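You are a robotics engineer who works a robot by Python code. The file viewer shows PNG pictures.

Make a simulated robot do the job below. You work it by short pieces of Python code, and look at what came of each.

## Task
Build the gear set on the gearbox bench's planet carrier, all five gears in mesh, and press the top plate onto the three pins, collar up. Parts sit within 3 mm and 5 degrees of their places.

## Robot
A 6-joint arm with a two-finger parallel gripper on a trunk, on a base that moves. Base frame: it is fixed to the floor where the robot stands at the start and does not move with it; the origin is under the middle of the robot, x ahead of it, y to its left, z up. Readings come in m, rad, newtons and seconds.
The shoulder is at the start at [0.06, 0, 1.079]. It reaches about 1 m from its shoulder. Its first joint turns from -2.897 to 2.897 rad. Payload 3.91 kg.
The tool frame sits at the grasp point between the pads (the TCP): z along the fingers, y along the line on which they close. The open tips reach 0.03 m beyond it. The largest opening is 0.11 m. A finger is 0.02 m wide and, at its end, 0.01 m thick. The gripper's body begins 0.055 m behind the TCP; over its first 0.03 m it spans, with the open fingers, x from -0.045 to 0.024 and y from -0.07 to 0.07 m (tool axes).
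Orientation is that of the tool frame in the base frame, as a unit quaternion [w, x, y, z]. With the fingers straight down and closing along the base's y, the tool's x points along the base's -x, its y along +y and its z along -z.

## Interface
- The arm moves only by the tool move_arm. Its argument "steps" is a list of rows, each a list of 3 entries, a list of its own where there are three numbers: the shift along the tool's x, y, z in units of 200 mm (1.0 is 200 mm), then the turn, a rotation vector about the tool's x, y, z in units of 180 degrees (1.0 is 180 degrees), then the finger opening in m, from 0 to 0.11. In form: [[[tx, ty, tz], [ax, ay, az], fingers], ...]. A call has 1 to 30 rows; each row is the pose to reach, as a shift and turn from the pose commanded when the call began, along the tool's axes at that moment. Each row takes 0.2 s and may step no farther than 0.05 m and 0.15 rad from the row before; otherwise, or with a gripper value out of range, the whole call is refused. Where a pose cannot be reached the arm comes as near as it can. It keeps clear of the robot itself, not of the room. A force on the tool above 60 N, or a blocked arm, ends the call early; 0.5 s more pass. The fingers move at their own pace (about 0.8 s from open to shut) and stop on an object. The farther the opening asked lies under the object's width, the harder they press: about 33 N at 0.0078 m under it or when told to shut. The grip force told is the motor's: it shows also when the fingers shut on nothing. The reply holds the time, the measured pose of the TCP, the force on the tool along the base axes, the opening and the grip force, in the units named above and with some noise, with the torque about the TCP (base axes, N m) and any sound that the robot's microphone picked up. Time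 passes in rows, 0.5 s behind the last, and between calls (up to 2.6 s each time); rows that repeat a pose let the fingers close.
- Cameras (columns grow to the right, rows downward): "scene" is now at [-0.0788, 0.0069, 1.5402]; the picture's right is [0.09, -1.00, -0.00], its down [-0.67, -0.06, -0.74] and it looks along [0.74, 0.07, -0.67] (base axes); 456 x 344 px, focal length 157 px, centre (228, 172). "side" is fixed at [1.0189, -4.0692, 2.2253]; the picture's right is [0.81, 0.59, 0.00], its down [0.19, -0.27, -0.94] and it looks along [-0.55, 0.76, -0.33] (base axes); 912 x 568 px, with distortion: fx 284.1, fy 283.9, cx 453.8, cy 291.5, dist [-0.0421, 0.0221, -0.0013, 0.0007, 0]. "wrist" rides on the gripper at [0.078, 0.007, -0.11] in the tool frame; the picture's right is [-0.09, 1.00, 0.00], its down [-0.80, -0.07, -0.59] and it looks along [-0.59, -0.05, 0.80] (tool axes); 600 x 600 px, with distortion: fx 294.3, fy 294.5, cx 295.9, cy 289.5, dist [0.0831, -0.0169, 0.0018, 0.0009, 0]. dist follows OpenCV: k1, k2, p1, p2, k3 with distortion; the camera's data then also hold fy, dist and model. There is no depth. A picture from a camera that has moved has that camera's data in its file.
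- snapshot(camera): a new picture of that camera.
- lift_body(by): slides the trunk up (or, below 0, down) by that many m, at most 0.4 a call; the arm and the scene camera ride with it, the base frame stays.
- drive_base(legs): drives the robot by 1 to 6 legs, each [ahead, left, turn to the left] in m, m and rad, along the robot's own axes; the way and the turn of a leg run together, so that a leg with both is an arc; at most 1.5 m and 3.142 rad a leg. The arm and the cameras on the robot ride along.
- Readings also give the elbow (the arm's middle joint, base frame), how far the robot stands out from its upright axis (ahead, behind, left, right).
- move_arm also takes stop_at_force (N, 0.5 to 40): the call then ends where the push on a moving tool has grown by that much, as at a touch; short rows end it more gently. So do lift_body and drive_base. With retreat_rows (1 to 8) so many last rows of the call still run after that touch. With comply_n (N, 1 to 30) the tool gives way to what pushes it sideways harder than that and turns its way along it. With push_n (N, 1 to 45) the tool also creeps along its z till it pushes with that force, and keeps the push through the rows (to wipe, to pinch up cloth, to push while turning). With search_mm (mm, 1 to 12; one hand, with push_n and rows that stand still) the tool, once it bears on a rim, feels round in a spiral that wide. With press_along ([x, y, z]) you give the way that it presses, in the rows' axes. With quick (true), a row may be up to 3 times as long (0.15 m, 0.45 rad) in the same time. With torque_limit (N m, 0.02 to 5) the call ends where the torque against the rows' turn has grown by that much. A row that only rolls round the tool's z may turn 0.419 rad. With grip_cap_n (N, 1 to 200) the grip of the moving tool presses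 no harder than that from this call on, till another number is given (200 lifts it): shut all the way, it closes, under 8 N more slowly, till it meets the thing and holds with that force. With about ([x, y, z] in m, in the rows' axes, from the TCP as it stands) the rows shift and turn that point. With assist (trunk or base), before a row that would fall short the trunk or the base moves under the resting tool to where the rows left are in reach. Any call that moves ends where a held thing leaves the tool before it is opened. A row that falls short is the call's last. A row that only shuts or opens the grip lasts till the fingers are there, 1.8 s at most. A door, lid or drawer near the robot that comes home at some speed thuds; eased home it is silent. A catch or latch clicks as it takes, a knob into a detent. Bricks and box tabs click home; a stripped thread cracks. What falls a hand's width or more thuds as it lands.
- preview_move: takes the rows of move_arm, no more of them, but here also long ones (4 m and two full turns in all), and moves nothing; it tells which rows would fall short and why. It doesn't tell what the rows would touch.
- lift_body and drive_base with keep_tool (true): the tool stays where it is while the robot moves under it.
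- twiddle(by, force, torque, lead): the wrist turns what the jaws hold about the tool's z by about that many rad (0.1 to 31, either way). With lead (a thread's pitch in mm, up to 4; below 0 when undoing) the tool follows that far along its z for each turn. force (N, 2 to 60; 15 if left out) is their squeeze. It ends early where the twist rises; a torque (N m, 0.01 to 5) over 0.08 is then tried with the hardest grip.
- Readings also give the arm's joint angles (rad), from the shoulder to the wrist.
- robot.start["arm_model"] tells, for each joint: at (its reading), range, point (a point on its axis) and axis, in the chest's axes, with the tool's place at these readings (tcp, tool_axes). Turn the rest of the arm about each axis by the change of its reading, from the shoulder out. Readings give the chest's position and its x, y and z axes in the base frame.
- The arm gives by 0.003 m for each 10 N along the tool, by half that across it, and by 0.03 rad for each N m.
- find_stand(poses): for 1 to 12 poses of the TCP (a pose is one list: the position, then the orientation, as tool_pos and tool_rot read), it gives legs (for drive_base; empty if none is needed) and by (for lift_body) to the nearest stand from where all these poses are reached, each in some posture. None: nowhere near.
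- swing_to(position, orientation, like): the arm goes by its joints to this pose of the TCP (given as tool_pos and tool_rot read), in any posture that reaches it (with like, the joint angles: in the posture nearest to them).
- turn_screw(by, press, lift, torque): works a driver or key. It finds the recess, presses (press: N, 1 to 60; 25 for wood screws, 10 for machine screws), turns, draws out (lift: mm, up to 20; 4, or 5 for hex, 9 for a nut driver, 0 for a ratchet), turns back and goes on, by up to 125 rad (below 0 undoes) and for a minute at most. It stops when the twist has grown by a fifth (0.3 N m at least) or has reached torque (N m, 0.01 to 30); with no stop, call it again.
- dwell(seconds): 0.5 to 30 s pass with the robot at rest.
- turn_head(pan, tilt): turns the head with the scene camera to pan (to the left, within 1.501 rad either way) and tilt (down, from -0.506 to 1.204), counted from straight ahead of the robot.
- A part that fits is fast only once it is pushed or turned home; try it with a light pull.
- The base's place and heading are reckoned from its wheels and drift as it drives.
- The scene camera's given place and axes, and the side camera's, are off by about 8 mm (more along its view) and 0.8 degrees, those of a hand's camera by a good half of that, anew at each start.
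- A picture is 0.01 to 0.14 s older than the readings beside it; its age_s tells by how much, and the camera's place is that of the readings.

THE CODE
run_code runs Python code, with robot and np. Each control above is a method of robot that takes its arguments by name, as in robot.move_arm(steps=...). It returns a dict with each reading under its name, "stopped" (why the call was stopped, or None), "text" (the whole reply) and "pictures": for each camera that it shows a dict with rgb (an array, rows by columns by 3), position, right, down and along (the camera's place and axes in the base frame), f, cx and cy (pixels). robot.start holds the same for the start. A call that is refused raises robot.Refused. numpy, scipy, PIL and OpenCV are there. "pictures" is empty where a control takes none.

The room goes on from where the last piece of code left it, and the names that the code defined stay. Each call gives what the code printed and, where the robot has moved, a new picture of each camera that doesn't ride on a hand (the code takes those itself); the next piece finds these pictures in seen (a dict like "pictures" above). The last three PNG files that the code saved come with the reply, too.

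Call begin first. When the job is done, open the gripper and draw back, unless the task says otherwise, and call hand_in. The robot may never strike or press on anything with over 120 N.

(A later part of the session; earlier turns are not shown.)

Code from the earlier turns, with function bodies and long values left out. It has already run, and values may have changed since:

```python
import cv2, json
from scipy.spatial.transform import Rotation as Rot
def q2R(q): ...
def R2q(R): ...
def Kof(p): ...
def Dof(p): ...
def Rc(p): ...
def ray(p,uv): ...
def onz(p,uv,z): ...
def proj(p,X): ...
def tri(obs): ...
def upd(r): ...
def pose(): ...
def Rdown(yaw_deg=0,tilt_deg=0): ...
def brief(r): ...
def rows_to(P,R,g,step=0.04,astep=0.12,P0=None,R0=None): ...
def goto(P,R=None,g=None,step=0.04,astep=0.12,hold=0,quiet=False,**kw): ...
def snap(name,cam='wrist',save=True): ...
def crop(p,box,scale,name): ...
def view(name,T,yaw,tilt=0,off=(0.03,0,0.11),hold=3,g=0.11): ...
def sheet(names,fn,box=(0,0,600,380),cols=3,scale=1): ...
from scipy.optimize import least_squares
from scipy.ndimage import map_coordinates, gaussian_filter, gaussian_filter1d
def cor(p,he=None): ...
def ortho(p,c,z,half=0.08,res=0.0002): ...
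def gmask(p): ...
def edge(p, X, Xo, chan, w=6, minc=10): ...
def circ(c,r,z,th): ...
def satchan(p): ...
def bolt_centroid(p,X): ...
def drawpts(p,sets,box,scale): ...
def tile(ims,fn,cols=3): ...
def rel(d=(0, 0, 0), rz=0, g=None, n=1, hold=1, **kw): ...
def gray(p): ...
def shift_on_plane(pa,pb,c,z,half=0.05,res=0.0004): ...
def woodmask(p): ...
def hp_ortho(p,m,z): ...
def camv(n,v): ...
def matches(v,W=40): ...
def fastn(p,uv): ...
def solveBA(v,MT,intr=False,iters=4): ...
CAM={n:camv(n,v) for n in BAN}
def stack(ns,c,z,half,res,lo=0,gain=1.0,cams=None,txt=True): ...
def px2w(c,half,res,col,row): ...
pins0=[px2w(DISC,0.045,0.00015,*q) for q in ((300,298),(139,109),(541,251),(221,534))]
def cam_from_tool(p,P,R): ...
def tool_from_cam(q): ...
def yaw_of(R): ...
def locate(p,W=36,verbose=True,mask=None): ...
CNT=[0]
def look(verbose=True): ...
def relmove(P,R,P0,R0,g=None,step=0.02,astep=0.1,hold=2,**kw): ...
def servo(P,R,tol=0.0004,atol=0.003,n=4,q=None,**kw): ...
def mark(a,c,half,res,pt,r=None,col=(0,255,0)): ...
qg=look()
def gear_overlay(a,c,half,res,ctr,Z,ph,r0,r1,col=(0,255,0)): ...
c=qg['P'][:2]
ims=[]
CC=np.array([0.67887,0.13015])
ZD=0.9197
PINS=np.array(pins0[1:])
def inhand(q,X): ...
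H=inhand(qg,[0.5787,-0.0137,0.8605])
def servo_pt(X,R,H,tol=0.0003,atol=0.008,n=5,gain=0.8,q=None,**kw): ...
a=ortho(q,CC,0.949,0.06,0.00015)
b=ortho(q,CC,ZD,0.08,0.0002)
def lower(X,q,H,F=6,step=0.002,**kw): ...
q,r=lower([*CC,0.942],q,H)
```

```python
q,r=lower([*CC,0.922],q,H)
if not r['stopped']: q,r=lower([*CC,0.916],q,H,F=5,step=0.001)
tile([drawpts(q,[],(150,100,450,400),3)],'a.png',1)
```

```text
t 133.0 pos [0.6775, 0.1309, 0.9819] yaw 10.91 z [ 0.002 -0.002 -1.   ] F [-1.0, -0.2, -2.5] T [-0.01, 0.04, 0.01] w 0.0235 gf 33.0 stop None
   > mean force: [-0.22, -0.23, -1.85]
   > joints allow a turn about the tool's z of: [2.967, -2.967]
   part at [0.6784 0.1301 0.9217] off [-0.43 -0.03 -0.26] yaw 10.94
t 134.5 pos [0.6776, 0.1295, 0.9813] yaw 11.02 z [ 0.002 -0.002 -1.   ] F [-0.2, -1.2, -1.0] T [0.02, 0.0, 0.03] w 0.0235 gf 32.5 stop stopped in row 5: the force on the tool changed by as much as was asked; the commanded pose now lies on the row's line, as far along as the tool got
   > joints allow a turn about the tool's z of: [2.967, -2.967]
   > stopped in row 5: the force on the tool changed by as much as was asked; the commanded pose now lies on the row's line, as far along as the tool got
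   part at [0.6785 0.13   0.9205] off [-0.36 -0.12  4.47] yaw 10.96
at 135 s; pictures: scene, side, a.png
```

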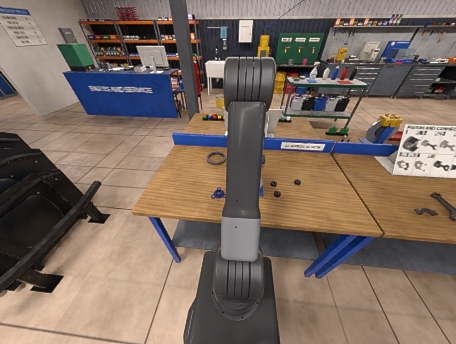

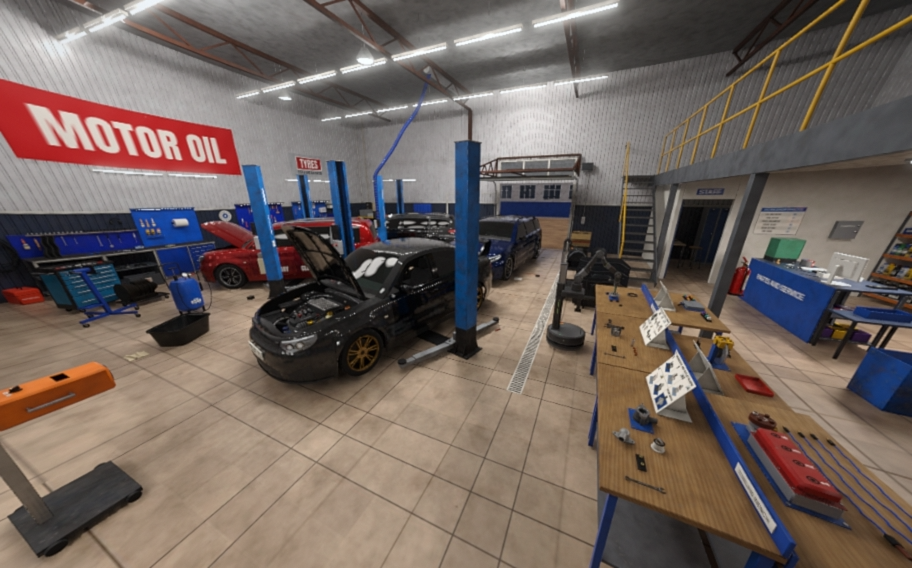

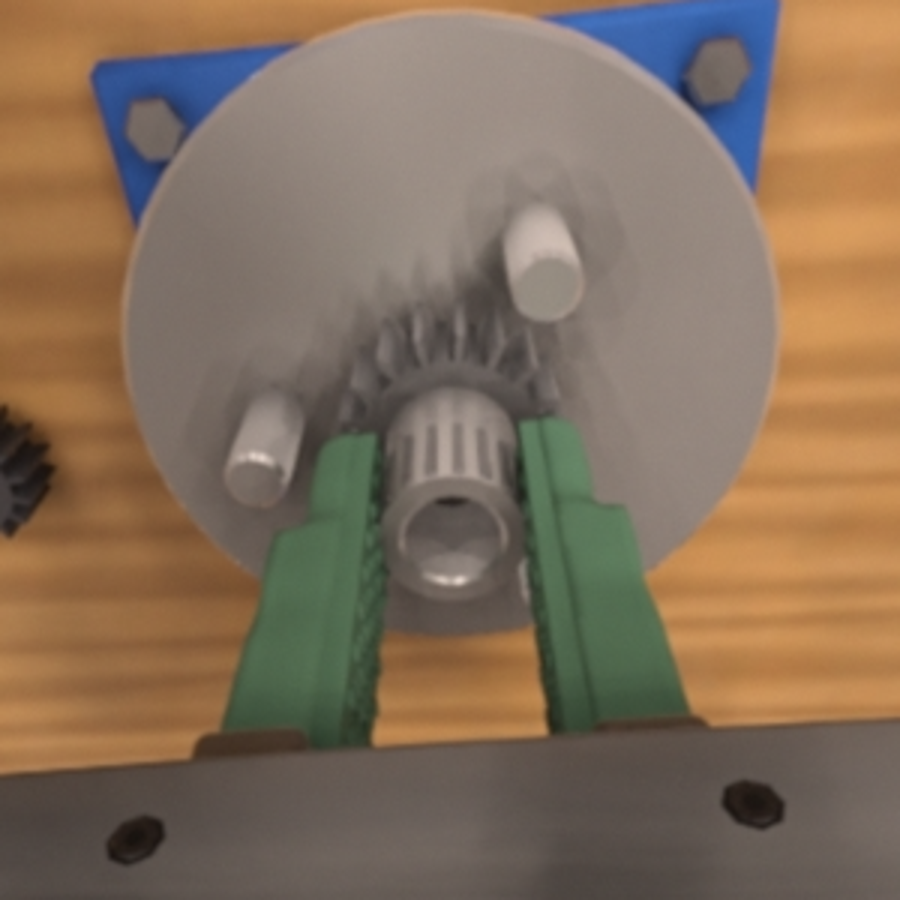

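```python
ZD=0.9205; ZG=0.9405
r=rel(g=0.036,hold=3); brief(r)
r=rel((0,0,-0.05),n=4,hold=0); brief(r)
def topview(yaw,back=0.05,z=1.03,g=0.08,c=None):
    c=CC if c is None else np.array(c)
    R=Rdown(yaw); goto(np.r_[c,z]-R@np.array([back,0,0]),R,g=g,hold=3,quiet=True); return look()
qs=[topview(11,0.06),topview(-60,0.05)]
def gear_phase(q,c,z,Z,r0,r1,tmask=None,plot=False):
    th=np.radians(np.arange(0,360,0.5)); g=gray(q); prof=[]
    for r_ in np.linspace(r0,r1,7):
        u=proj(q,circ(c,r_,z,th)); prof.append(map_coordinates(g,[u[:,1],u[:,0]],order=3))
    return th,np.mean(prof,0)
ims=[np.clip((ortho(k,CC,ZG,0.03,0.000075).astype(float)-40)*2,0,255).astype(np.uint8) for k in qs]
tile(ims,'a.png',2)
```

```text
t 135.9 pos [0.6773, 0.1317, 0.9817] yaw 11.02 z [ 0.    -0.002 -1.   ] F [0.7, 0.3, -0.1] T [0.04, 0.0, -0.02] w 0.0355 gf 0.3 stop None
   > mean force: [0.32, -0.69, -0.3]
   > joints allow a turn about the tool's z of: [2.967, -2.967]
t 137.1 pos [0.679, 0.1303, 1.0307] yaw 11.02 z [ 0.    -0.002 -1.   ] F [-0.4, 0.4, -0.3] T [0.03, -0.01, -0.03] w 0.0355 gf 0.1 stop None
   > joints allow a turn about the tool's z of: [2.967, -2.967]
loc n 96 P [0.7365 0.1417 1.0305] yaw 11.00 z [-0.0019  0.0026] d [-0.1  -0.11 -0.02] sd [0.13 0.28 0.16]
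loc n 105 P [0.705  0.0865 1.0299] yaw -60.04 z [-0.0027  0.0002] d [-0.29  0.02  0.77] sd [0.14 0.26 0.07]
at 141 s; pictures: scene, side, a.png
```

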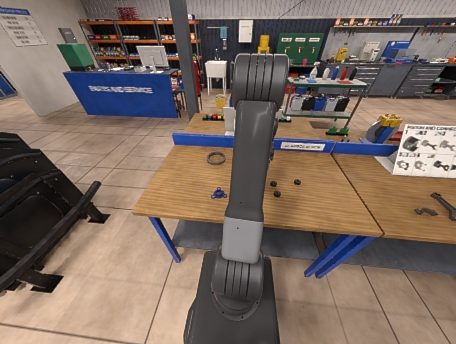

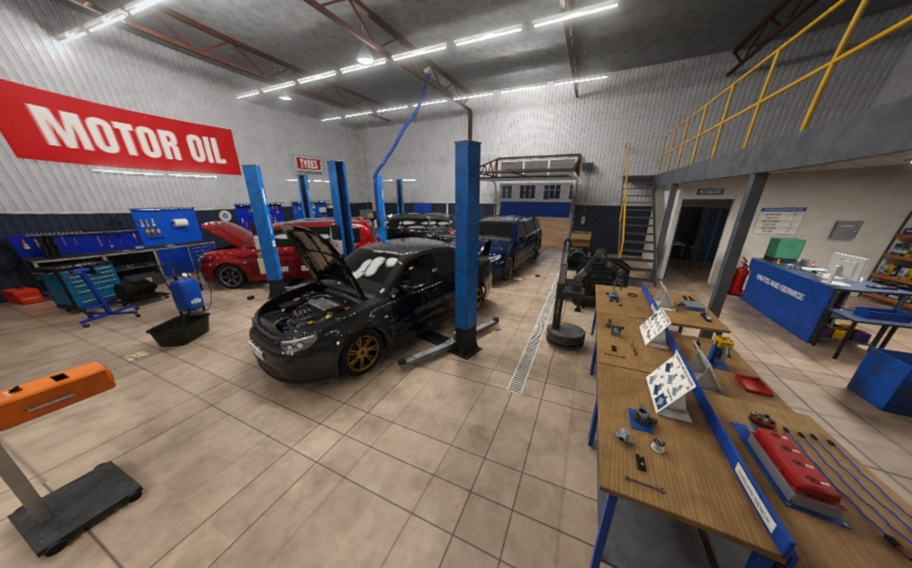

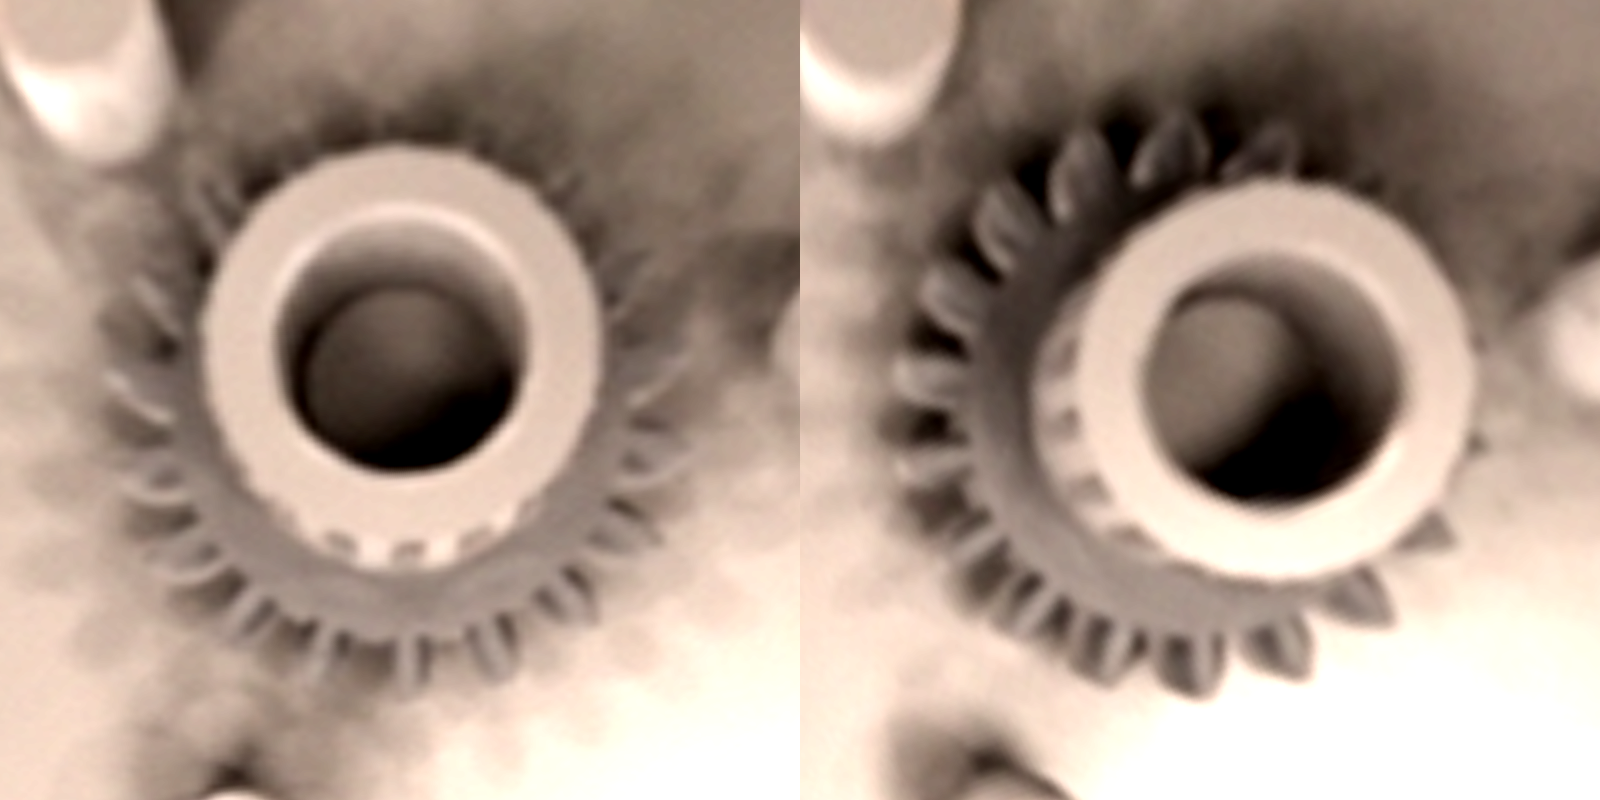

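```python
def sun_phase(q,c=None,zb=None,span=45):
    c=CC if c is None else c; zb=ZD if zb is None else zb
    a0=np.arctan2(*(q['position'][:2]-c)[::-1]); th=a0+np.radians(np.arange(-40,40,0.25)); g=gray(q)
    pr=np.mean([map_coordinates(g,proj(q,circ(c,0.0125,zb+z,th))[:,::-1].T,order=3) for z in np.linspace(0.036,0.048,9)],0)
    pr=pr-np.polyval(np.polyfit(th-a0,pr,3),th-a0); w=np.hanning(len(th))
    z=-(pr*w*np.exp(18j*th)).sum()/w.sum()
    return np.degrees(np.angle(z))/18%20,abs(z)
def fit_planet(q,c,z,arc=None,search=0.003,verbose=True):
    # centre from the brass bush's outer rim, phase from the tooth roots
    im=gaussian_filter(q['rgb'].astype(float),(0.4,0.4,0)); br=(im[...,0]-im[...,2]); c=np.array(c[:2],float)
    th=np.radians(np.arange(0,360,6.)); rr=0.008
    for it in range(4):
        u,ok=edge(q,circ(c,rr,z,th),circ(c,rr+0.001,z,th),-br,w=5 if it<1 else 2.5,minc=2)
        X=onz(q,u[ok],z)[:,:2]
        f=least_squares(lambda v:(np.linalg.norm(X-v[:2],axis=1)-v[2])*1000,np.r_[c,rr],loss='soft_l1',f_scale=0.15,x_scale=0.001); c=f.x[:2]; rr=f.x[2]
    a0=np.arctan2(*(q['position'][:2]-c)[::-1]); A=arc or 48
    th=a0+np.radians(np.arange(-A,A,0.25)); g=gray(q)
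    pr=np.mean([map_coordinates(g,proj(q,circ(c,r_,z,th))[:,::-1].T,order=3) for r_ in np.linspace(0.0148,0.0165,5)],0)
    pr=pr-np.polyval(np.polyfit(th-a0,pr,2),th-a0); w=np.hanning(len(th))
    zz=(pr*w*np.exp(15j*th)).sum()/w.sum(); ph=np.degrees(np.angle(zz))/15%24
    if verbose: print('planet',c.round(5),'bush r %.4f'%rr,'n',ok.sum(),'rms %.2f'%f.fun.std(),'phase %.2f'%ph,'amp %.1f'%abs(zz))
    return c,ph
def show_planet(q,c,ph,z,half=0.024,res=0.00008,gain=2.2):
    a=np.clip(ortho(q,c,z,half,res)*float(gain),0,255).astype(np.uint8); gear_overlay(a,c,half,res,c,15,ph,0.0125,0.0185); mark(a,c,half,res,c,0.008); return a
for k in ['L%d'%i for i in range(CNT[0]-8,CNT[0]+1)]:
    q_=CAM[k]; pos=q_['P']+q_['R']@H
    print(k,sun_phase(q_) if k in ('L%d'%CNT[0],'L%d'%(CNT[0]-1)) else sun_phase(q_,pos[:2],pos[2]))
ims=[]
for c,ns in (((0.6669,-0.0239),['p1','p0']),((0.7386,0.0005),['p2','p1']),((0.797,-0.133),['p3','p4'])):
    for n in ns:
        c2,ph=fit_planet(CAM[n],c,0.8805); ims.append(show_planet(CAM[n],c2,ph,0.8805))
tile(ims,'a.png')
```

```text
L11 (np.float64(19.773322607670675), np.float64(12.569762461703911))
L12 (np.float64(19.77451382091238), np.float64(13.000714033972471))
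L13 (np.float64(19.605647746144392), np.float64(11.602589483889775))
L14 (np.float64(19.64007198048615), np.float64(11.36337071564787))
L15 (np.float64(19.760131655020977), np.float64(11.474990689085443))
L16 (np.float64(19.86373652535606), np.float64(11.894133617608288))
L17 (np.float64(19.90500836532673), np.float64(12.25157897985349))
L18 (np.float64(2.0416492491912988), np.float64(7.929817769920095))
L19 (np.float64(2.9647009965625823), np.float64(7.317603253290971))
planet [ 0.6668 -0.024 ] bush r 0.0079 n 60 rms 0.04 phase 1.27 amp 2.9
planet [ 0.6668 -0.0241] bush r 0.0080 n 60 rms 0.06 phase 1.06 amp 2.6
planet [0.7388 0.    ] bush r 0.0079 n 60 rms 0.05 phase 7.33 amp 2.4
planet [0.7388 0.0004] bush r 0.0081 n 60 rms 0.13 phase 9.80 amp 2.8
planet [ 0.7923 -0.1335] bush r 0.0080 n 60 rms 0.04 phase 5.67 amp 2.7
planet [ 0.7924 -0.1339] bush r 0.0079 n 60 rms 0.06 phase 7.24 amp 4.3
at 141 s; pictures: a.png
```

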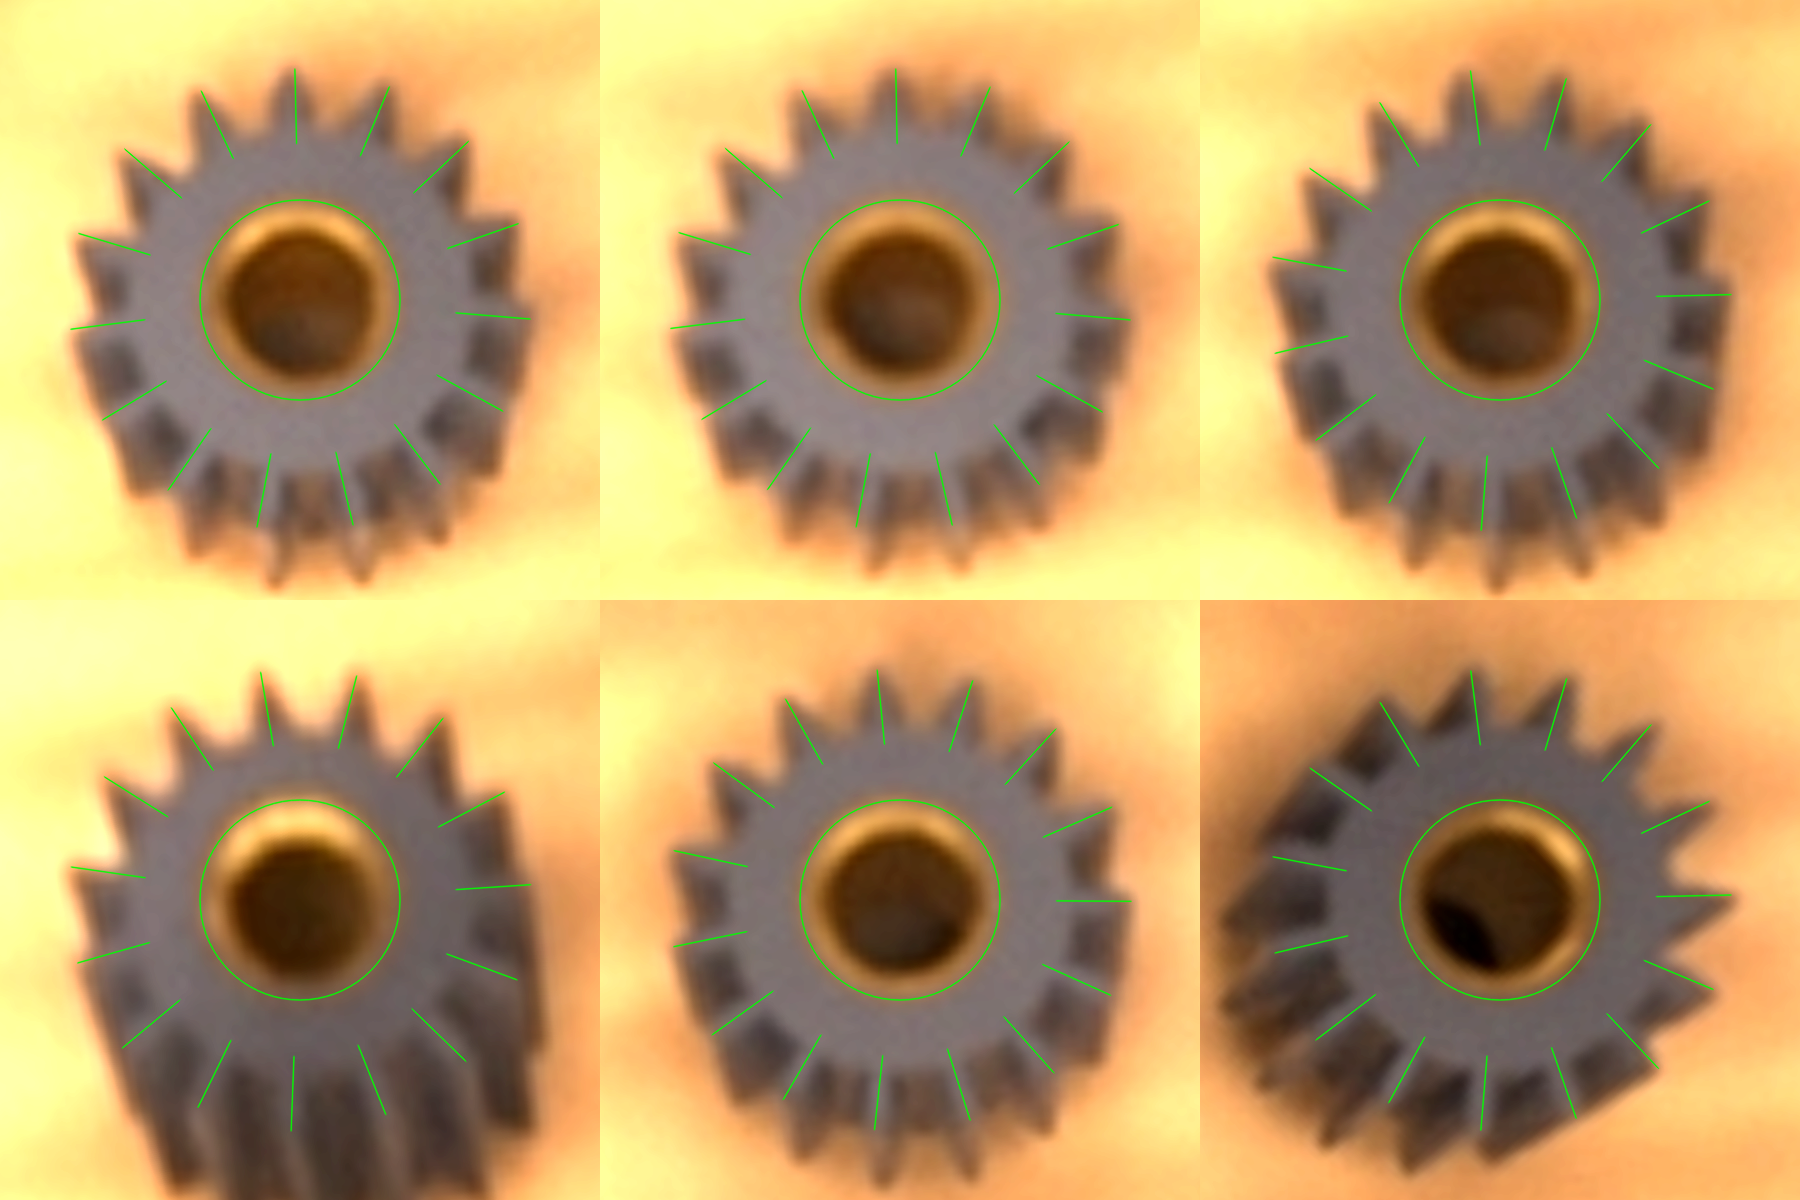

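```python
def tip_phase(q,c,z,Z,r0,r1,arc=55,a0=None,sign=-1):
    if a0 is None: a0=np.arctan2(*(q['position'][:2]-c)[::-1])+np.pi
    th=a0+np.radians(np.arange(-arc,arc,0.25)); g=np.log(gray(q)+5)
    pr=np.mean([map_coordinates(g,proj(q,circ(c,r_,z,th))[:,::-1].T,order=3) for r_ in np.linspace(r0,r1,5)],0)
    pr=pr-np.polyval(np.polyfit(th-a0,pr,2),th-a0); w=np.hanning(len(th))
    zz=sign*(pr*w*np.exp(1j*Z*th)).sum()/w.sum(); return round(float(np.degrees(np.angle(zz))/Z%(360/Z)),2),round(float(abs(zz)),3)
PL={}
for nm,c,ns in (('B',(0.6668,-0.0240),['p1','p0','p2','u0']),('A',(0.7388,0.0001),['p2','p1','p0','u0']),('C',(0.7923,-0.1336),['p3','p4','p2'])):
    print(nm,[tip_phase(CAM[n],np.array(c),0.880,15,0.0165,0.018) for n in ns]); PL[nm]=np.array(c)
q3=topview(-18.5,0.02,z=1.02)
ims=[]
for k in qs+[q3]:
    a=np.clip((ortho(k,CC,ZG,0.024,0.00008).astype(float)-40)*2,0,255).astype(np.uint8); gear_overlay(a,CC,0.024,0.00008,CC,18,2.0,0.015,0.0215); ims.append(a)
    print(tip_phase(k,CC,ZG,18,0.018,0.020,a0=np.arctan2(*(k['position'][:2]-CC)[::-1]),sign=1))
k=CAM['L11'];pos=k['P']+k['R']@H
for k,pos in ((qg,qg['P']+qg['R']@H),(CAM['L17'],CAM['L17']['P']+CAM['L17']['R']@H),(CAM['p0'],np.array([0.579,-0.0144,0.8605]))):
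    a=np.clip((ortho(k,pos,pos[2]+0.02,0.024,0.00008).astype(float)-40)*2,0,255).astype(np.uint8); gear_overlay(a,pos,0.024,0.00008,pos[:2],18,2.0,0.015,0.0215); ims.append(a)
tile(ims,'a.png')
```

```text
B [(2.08, 0.1), (1.24, 0.076), (6.13, 0.036), (3.59, 0.107)]
A [(8.91, 0.095), (10.51, 0.134), (10.26, 0.121), (12.21, 0.115)]
C [(6.12, 0.076), (5.97, 0.121), (5.56, 0.148)]
loc n 103 P [0.6983 0.1235 1.0213] yaw -18.67 z [-0.0018 -0.0006] d [ 0.23 -0.16  0.95] sd [0.12 0.29 0.15]
(3.06, 0.016)
(5.37, 0.074)
(2.33, 0.028)
at 143 s; pictures: scene, side, a.png
```

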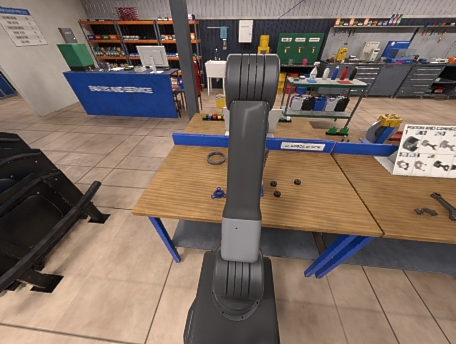

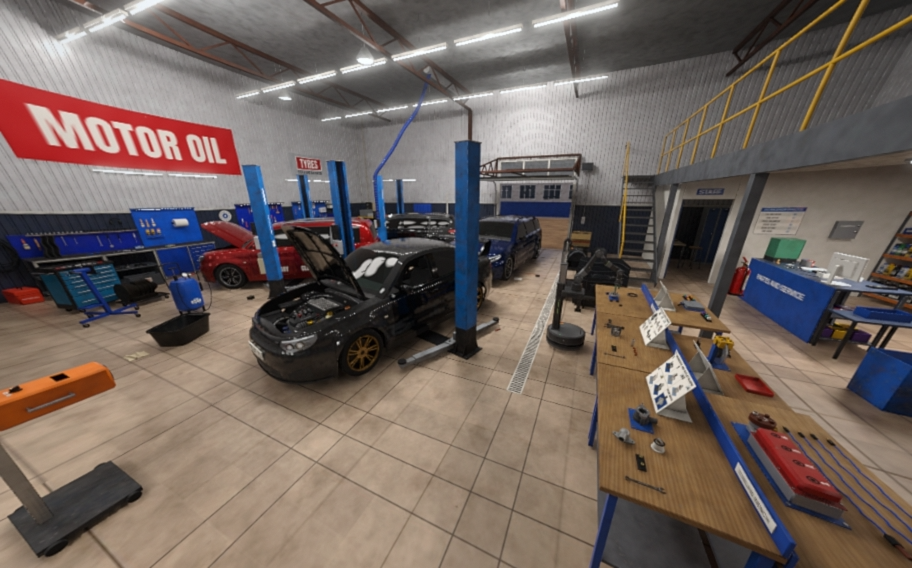

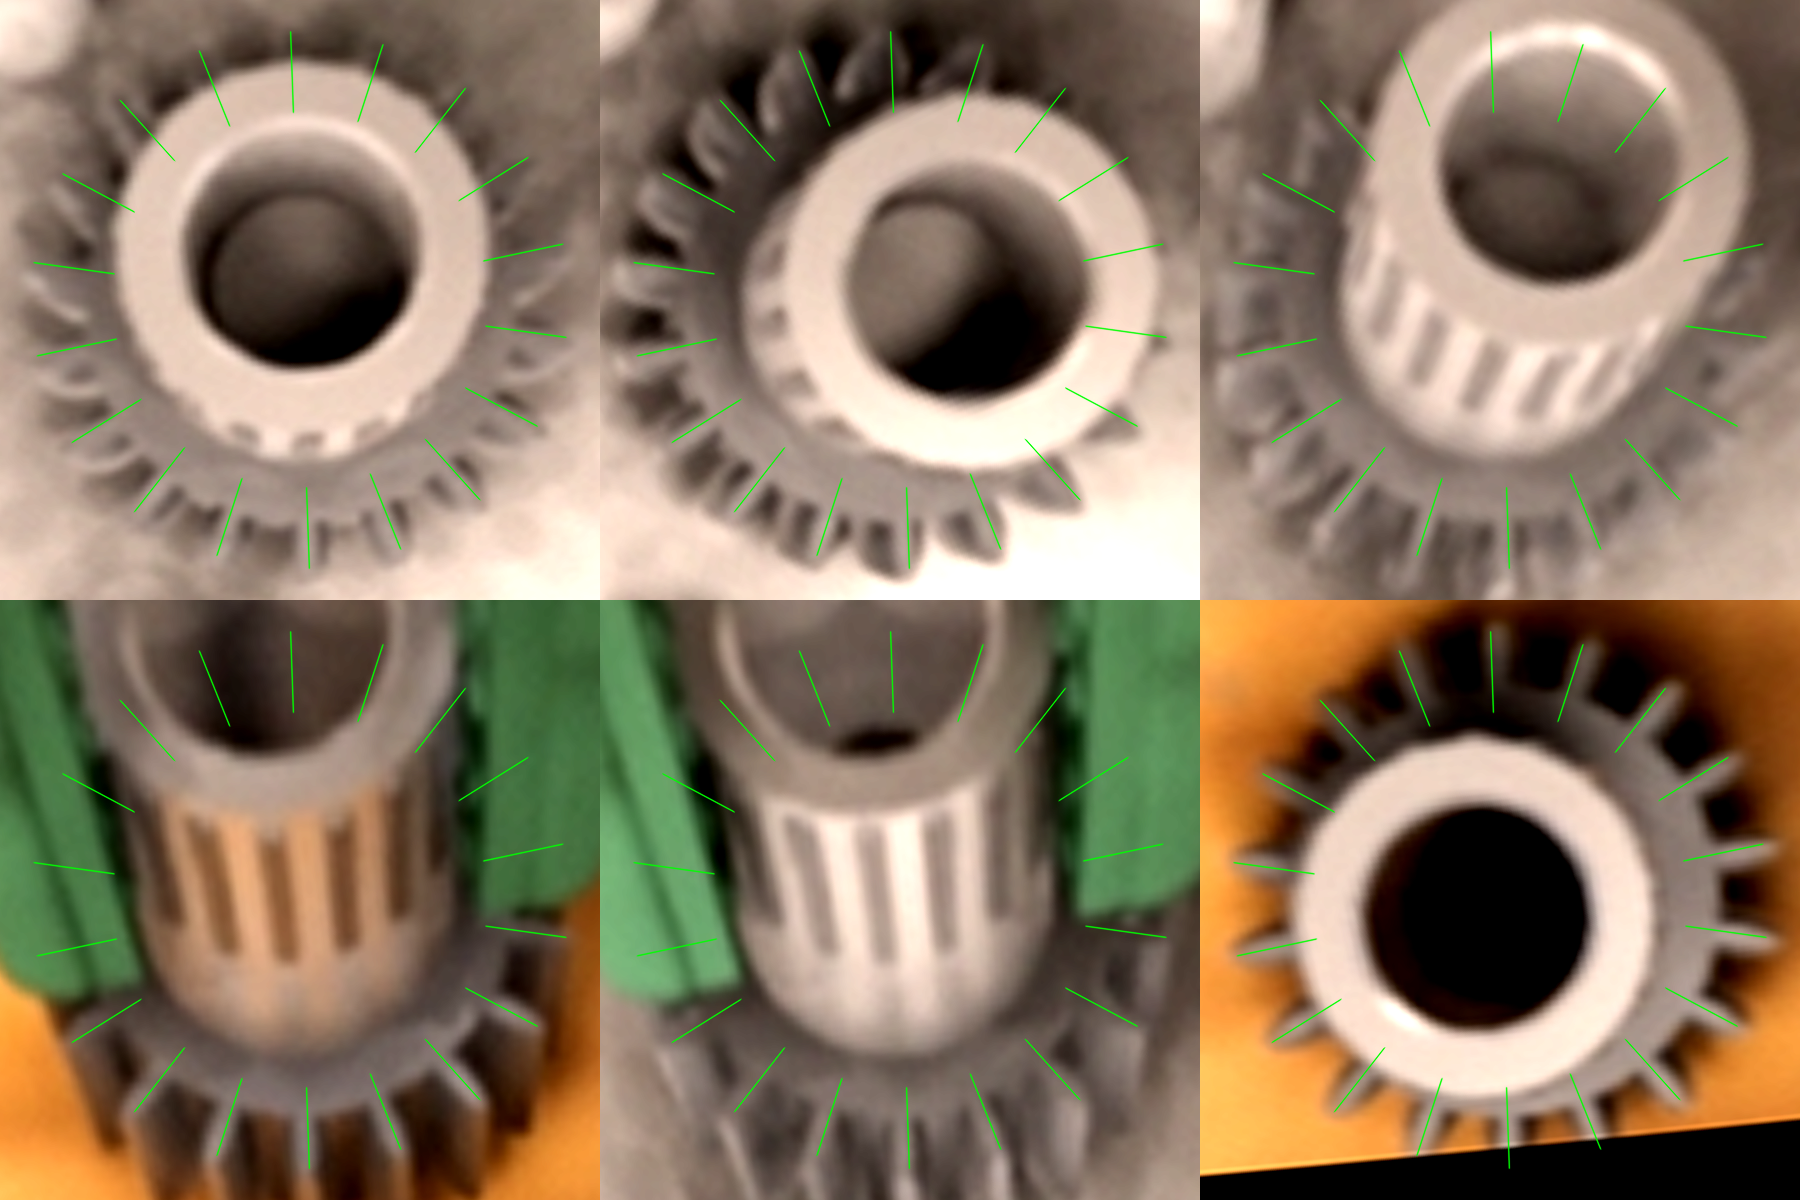

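```python
PHS=1.5
def pick_planet(c,ph,yaw0=11):
    yaw=ph-90+12*round((yaw0-ph+90)/12); R=Rdown(yaw); P0,_=pose()
    if P0[2]<1.02: goto([P0[0],P0[1],1.03],None,quiet=True)
    goto([*c,1.03],R,g=0.056,quiet=True)
    goto([*c,0.935],R,g=0.056,hold=2,quiet=True)
    q=look(); c2,_=fit_planet(q,c,0.8805); ph2=tip_phase(q,c2,0.880,15,0.0165,0.018); print('tip phase',ph2,'yaw',yaw)
    q=servo_pt([*c2,0.93],R,np.zeros(3),tol=0.0005,n=2,q=q)
    r=relmove([*c2,0.8955],q['R'],q['P'],q['R'],step=0.006,stop_at_force=8); brief(r)
    if r['stopped']: return None
    q=look()
    r=rel(g=0.0,hold=6); brief(r)
    qg=look(); c3,_=fit_planet(qg,c2,0.8805); ph3=tip_phase(qg,c3,0.880,15,0.0165,0.018,arc=40); print('gripped',ph3)
    r=rel((0,0,-0.04),n=4,hold=2); brief(r)
    q=look(); top=q['P']+q['R']@inhand(qg,[*c3,0.8805]); c4,_=fit_planet(q,top,top[2]); ph4=tip_phase(q,c4,top[2]-0.0005,15,0.0165,0.018,arc=40); print('lifted',ph4,'moved',(c4-top[:2])*1000)
    Htop=inhand(q,[*c4,top[2]]); ax=qg['R'].T@np.array([0,0,-1.])
    tile([show_planet(qg,c3,ph3[0],0.8805),show_planet(q,c4,ph4[0],top[2]),q['rgb']],'a.png')
    return dict(Htop=Htop,H=Htop+0.02*ax,ph=ph4[0]-yaw_of(q['R']),ax=ax)
G=pick_planet(PL['B'],1.6); print(G)
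```

```text
loc n 197 P [ 0.667  -0.0234  0.9352] yaw 7.60 z [ 0.0015 -0.0016] d [0.83 0.1  0.1 ] sd [0.06 0.19 0.12]
planet [ 0.6668 -0.024 ] bush r 0.0078 n 60 rms 0.07 phase 2.30 amp 2.8
tip phase (2.9, 0.065) yaw 7.599999999999994
  part err mm [-0.15 -0.66 -5.23] deg [0.09 0.09 0.  ]
  part err mm [-0.45 -0.12 -0.41] deg [0.13 0.13 0.02]
t 148.6 pos [0.6661, -0.0232, 0.896] yaw 7.57 z [ 0.002 -0.002 -1.   ] F [-0.1, -0.4, 0.1] T [0.02, 0.01, 0.01] w 0.0559 gf 0.0 stop None
   > mean force: [-0.3, -0.16, -0.11]
   > joints allow a turn about the tool's z of: [3.142, -2.793]
loc n 111 P [ 0.6664 -0.0237  0.8955] yaw 7.56 z [ 0.0024 -0.0024] d [ 0.33 -0.53 -0.18] sd [0.06 0.2  0.14]
t 150.6 pos [0.667, -0.023, 0.8952] yaw 7.57 z [ 0.  0. -1.] F [0.0, -1.1, -0.7] T [0.03, -0.03, 0.0] w 0.0365 gf 33.0 stop None
   > mean force: [-0.01, -0.06, 0.08]
   > joints allow a turn about the tool's z of: [3.142, -2.793]
loc n 120 P [ 0.6671 -0.0242  0.8951] yaw 7.58 z [ 0.0003 -0.0008] d [-0.1  -0.22  0.05] sd [0.06 0.21 0.13]
planet [ 0.6678 -0.0242] bush r 0.0078 n 60 rms 0.04 phase 2.26 amp 2.9
gripped (2.6, 0.067)
t 152.0 pos [0.6656, -0.0241, 0.9349] yaw 7.57 z [ 0.  0. -1.] F [0.0, 0.3, -1.2] T [-0.01, 0.03, 0.01] w 0.0365 gf 32.9 stop None
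   > mean force: [-0.3, -0.18, -0.66]
   > joints allow a turn about the tool's z of: [3.142, -2.793]
loc n 210 P [ 0.6667 -0.0241  0.9348] yaw 7.60 z [ 0.0002 -0.0001] d [0.55 0.22 0.23] sd [0.06 0.19 0.12]
planet [ 0.6675 -0.024 ] bush r 0.0077 n 60 rms 0.06 phase 2.77 amp 2.2
lifted (8.66, 0.038) moved [0.0718 0.0685]
{'Htop': array([-0.0008,  0.    ,  0.0146]), 'H': array([-0.0008,  0.    ,  0.0346]), 'ph': np.float64(1.062465489422376), 'ax': array([0.0002, 0.0008, 1.    ])}
at 152 s; pictures: scene, side, a.png
```

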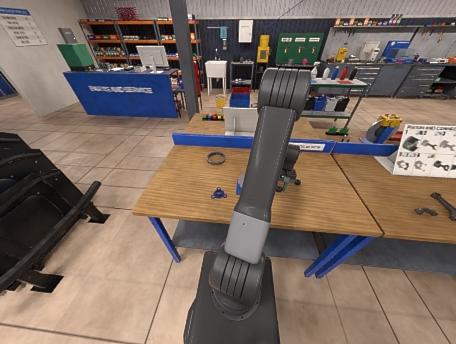

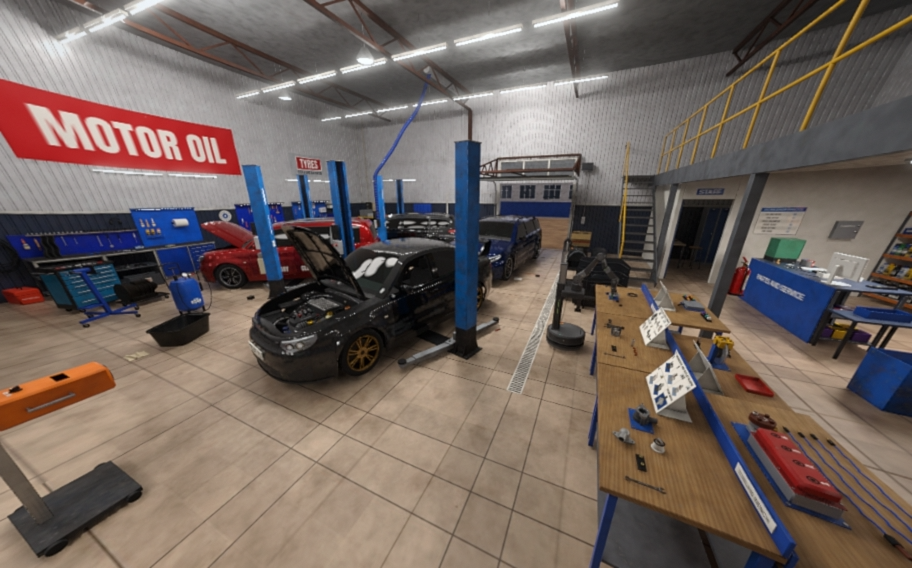

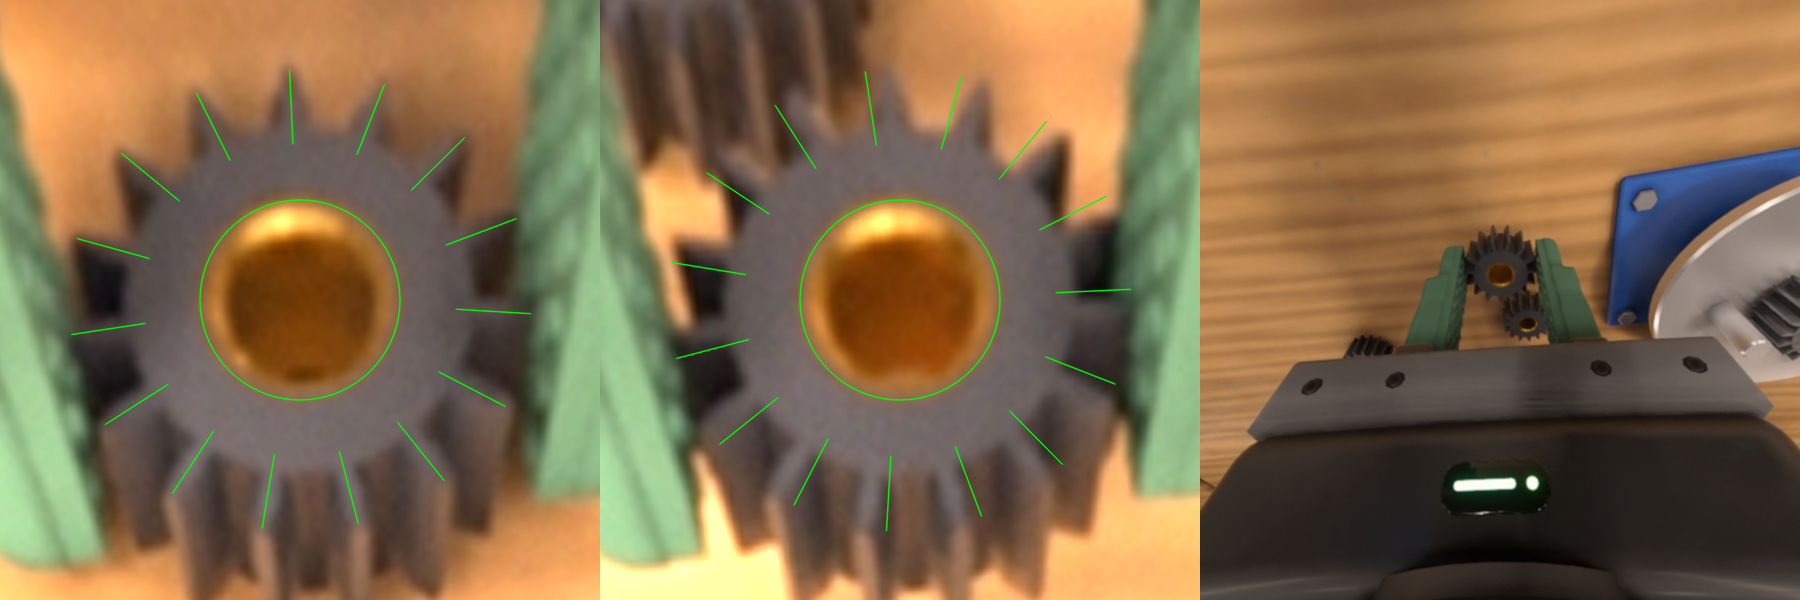

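```python
G['ph']=2.4-7.58
ALPHA=np.degrees(np.arctan2(*(PINS-CC)[:,::-1].T))
def mesh_phase(i,phs):
    al=ALPHA[i]; ds=(phs-al+10)%20-10
    return (al+180-1.2*ds+12)%24
def over_pin(i,G,phs):
    php=mesh_phase(i,phs); y0=(ALPHA[i]-180+180)%360-180
    yaw=php-G['ph']; yaw+=24*round((y0-yaw)/24); R=Rdown(yaw); print('pin',i,'planet phase',php,'yaw',yaw,'radial',y0)
    P0,R0=pose(); goto([P0[0],P0[1],1.035],R0,quiet=True)
    if abs(yaw-yaw_of(R0))>100: goto([P0[0],P0[1],1.035],Rdown((yaw+yaw_of(R0))/2),quiet=True)
    goto([*PINS[i],1.035],R,step=0.025,quiet=True)
    q=look(False)
    q=servo_pt([*PINS[i],0.96],R,G['H'],n=1,q=q)
    q=servo_pt([*PINS[i],0.954],R,G['H'],n=5,q=q)
    top=q['P']+q['R']@G['Htop']; c4,ph=fit_planet(q,top,top[2]); print('in-hand drift mm',(c4-top[:2])*1000)
    a=np.clip((ortho(q,CC,ZG,0.075,0.0002).astype(float)-20)*1.6,0,255).astype(np.uint8); gear_overlay(a,CC,0.075,0.0002,CC,18,phs,0.015,0.0215)
    b=ortho(q,CC,0.949,0.075,0.0002)
    for P_ in PINS: mark(b,CC,0.075,0.0002,P_,0.006)
    tile([a,b,show_planet(q,c4,G['ph']+yaw_of(q['R']),top[2],0.03,0.00008)],'a.png')
    return q
q=over_pin(2,G,PHS)
```

```text
pin 2 planet phase 17.377743125849463 yaw -25.442256874150537 radial -18.555571306432086
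  part err mm [ -1.52  -1.95 -41.04] deg [ 0.02  0.1  -0.13]
  part err mm [0.37 0.68 0.33] deg [-0.03  0.12 -0.24]
  part err mm [ 0.37  0.68 -5.67] deg [-0.03  0.12 -0.24]
  part err mm [-0.21  0.26  0.25] deg [-0.04  0.18 -0.23]
  part err mm [-0.24  0.34  0.22] deg [-0.05  0.14 -0.24]
  part err mm [ 0.87 -0.51  0.18] deg [ 0.01  0.13 -0.24]
  part err mm [-0.15  0.24  0.29] deg [-0.01  0.11 -0.21]
planet [0.6437 0.1418] bush r 0.0076 n 60 rms 0.09 phase 3.07 amp 1.9
in-hand drift mm [0.0551 0.0059]
at 159 s; pictures: scene, side
```

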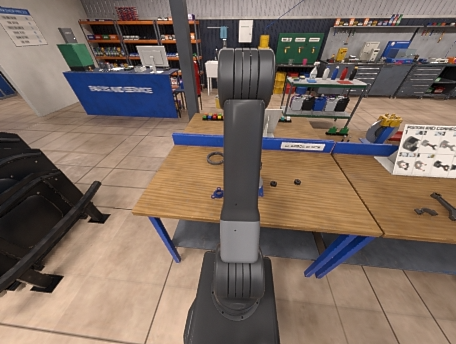

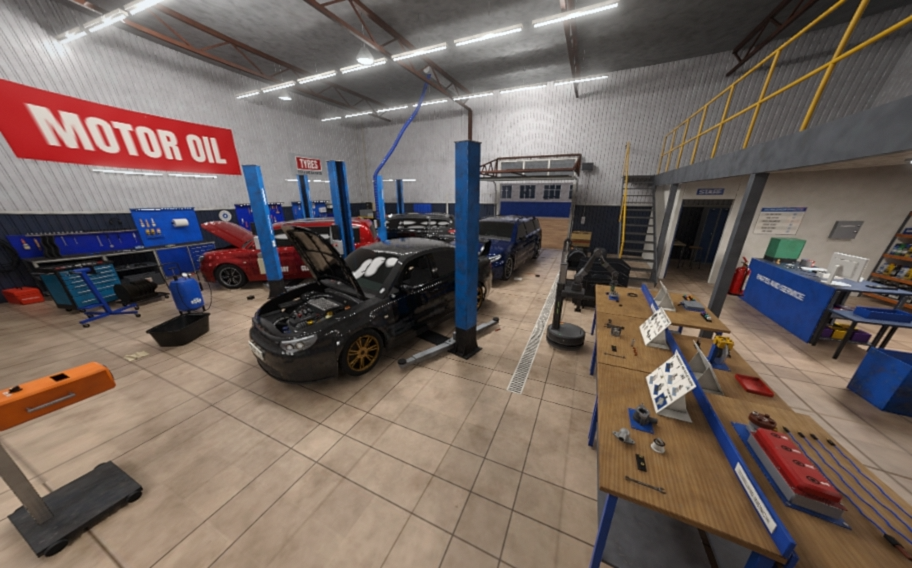

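View /workdir/runs/start0/a.png

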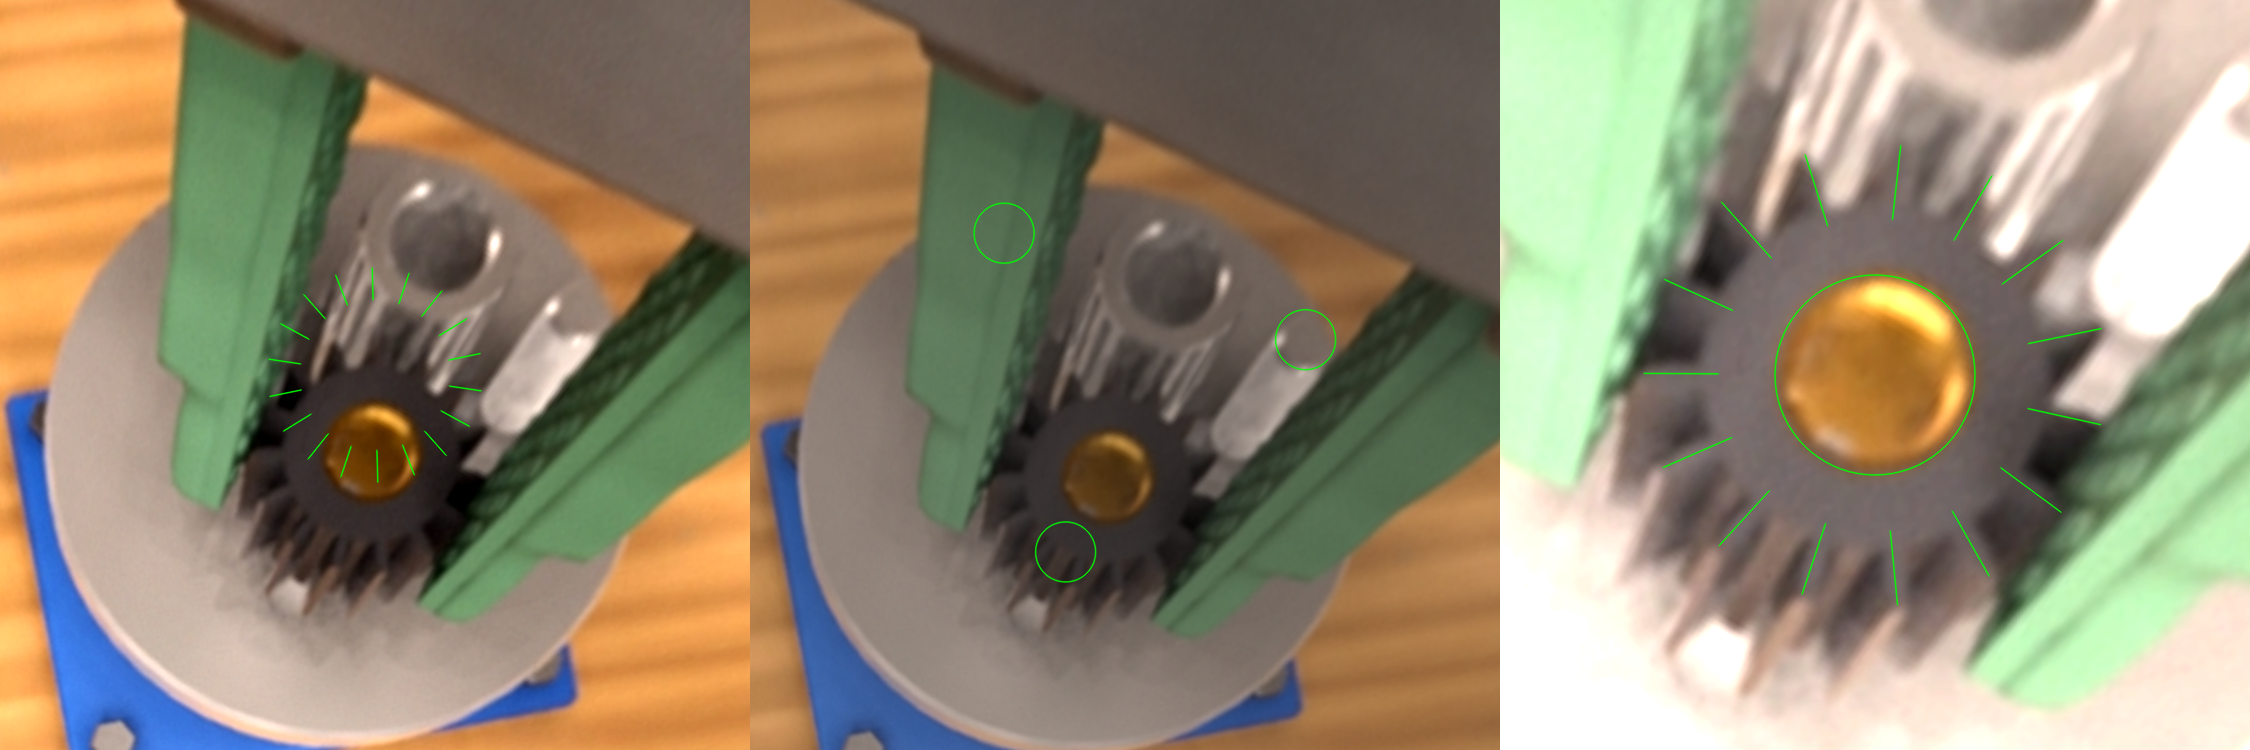

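```python
def seat_planet(i,G,q):
    for z,F,st in ((0.943,5,0.002),(0.934,5,0.0015),(0.923,5,0.002),(0.917,5,0.001)):
        q,r=lower([*PINS[i],z],q,G['H'],F=F,step=st)
        if r['stopped']: break
    top=q['P']+q['R']@G['Htop']; c4,ph=fit_planet(q,top,top[2]); print('in-hand drift mm',(c4-top[:2])*1000,'top z',top[2])
    a=np.clip((ortho(q,CC,ZG,0.075,0.0002).astype(float)-10)*1.6,0,255).astype(np.uint8)
    tile([a,show_planet(q,c4,G['ph']+yaw_of(q['R']),top[2],0.03,0.00008,1.8)],'a.png',2)
    return q
q=seat_planet(2,G,q)
```

```text
t 161.0 pos [0.6432, 0.1432, 0.9774] yaw -25.29 z [ 0.007  0.003 -1.   ] F [1.8, 1.3, -1.5] T [0.05, -0.05, 0.0] w 0.0365 gf 33.0 stop None
   > mean force: [2.27, 1.82, -1.32]
   > joints allow a turn about the tool's z of: [2.269, -3.665]
   part at [0.6433 0.1424 0.9436] off [-0.14  0.36  0.62] yaw -25.23
t 163.0 pos [0.6432, 0.1431, 0.9702] yaw -25.29 z [ 0.006  0.001 -1.   ] F [3.1, 1.0, 0.8] T [0.02, -0.05, 0.01] w 0.0365 gf 33.1 stop None
   > mean force: [3.56, 1.33, -0.14]
   > joints allow a turn about the tool's z of: [2.269, -3.665]
   part at [0.6434 0.1423 0.9349] off [-0.03  0.26  0.86] yaw -25.20
t 164.8 pos [0.643, 0.1422, 0.9566] yaw -25.29 z [ 0.006  0.001 -1.   ] F [4.2, 1.6, -0.5] T [0.04, -0.07, -0.02] w 0.0365 gf 32.9 stop None
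   > mean force: [3.76, 1.84, -0.53]
   > joints allow a turn about the tool's z of: [2.269, -3.665]
   part at [0.6435 0.1422 0.9225] off [-0.02  0.13 -0.47] yaw -25.20
t 166.5 pos [0.6429, 0.1427, 0.9544] yaw -25.18 z [ 0.001  0.004 -1.   ] F [1.1, 1.2, -1.3] T [-0.01, -0.02, -0.02] w 0.0365 gf 33.2 stop stopped in row 6: the force on the tool changed by as much as was asked; the commanded pose now lies on the row's line, as far along as the tool got
   > joints allow a turn about the tool's z of: [2.269, -3.665]
   > stopped in row 6: the force on the tool changed by as much as was asked; the commanded pose now lies on the row's line, as far along as the tool got
   part at [0.6435 0.1421 0.9205] off [-0.    0.09  3.53] yaw -25.20
planet [0.6436 0.1421] bush r 0.0081 n 49 rms 0.31 phase 2.69 amp 1.4
in-hand drift mm [ 0.1122 -0.0264] top z 0.9405291733396233
at 167 s; pictures: scene, side, a.png
```

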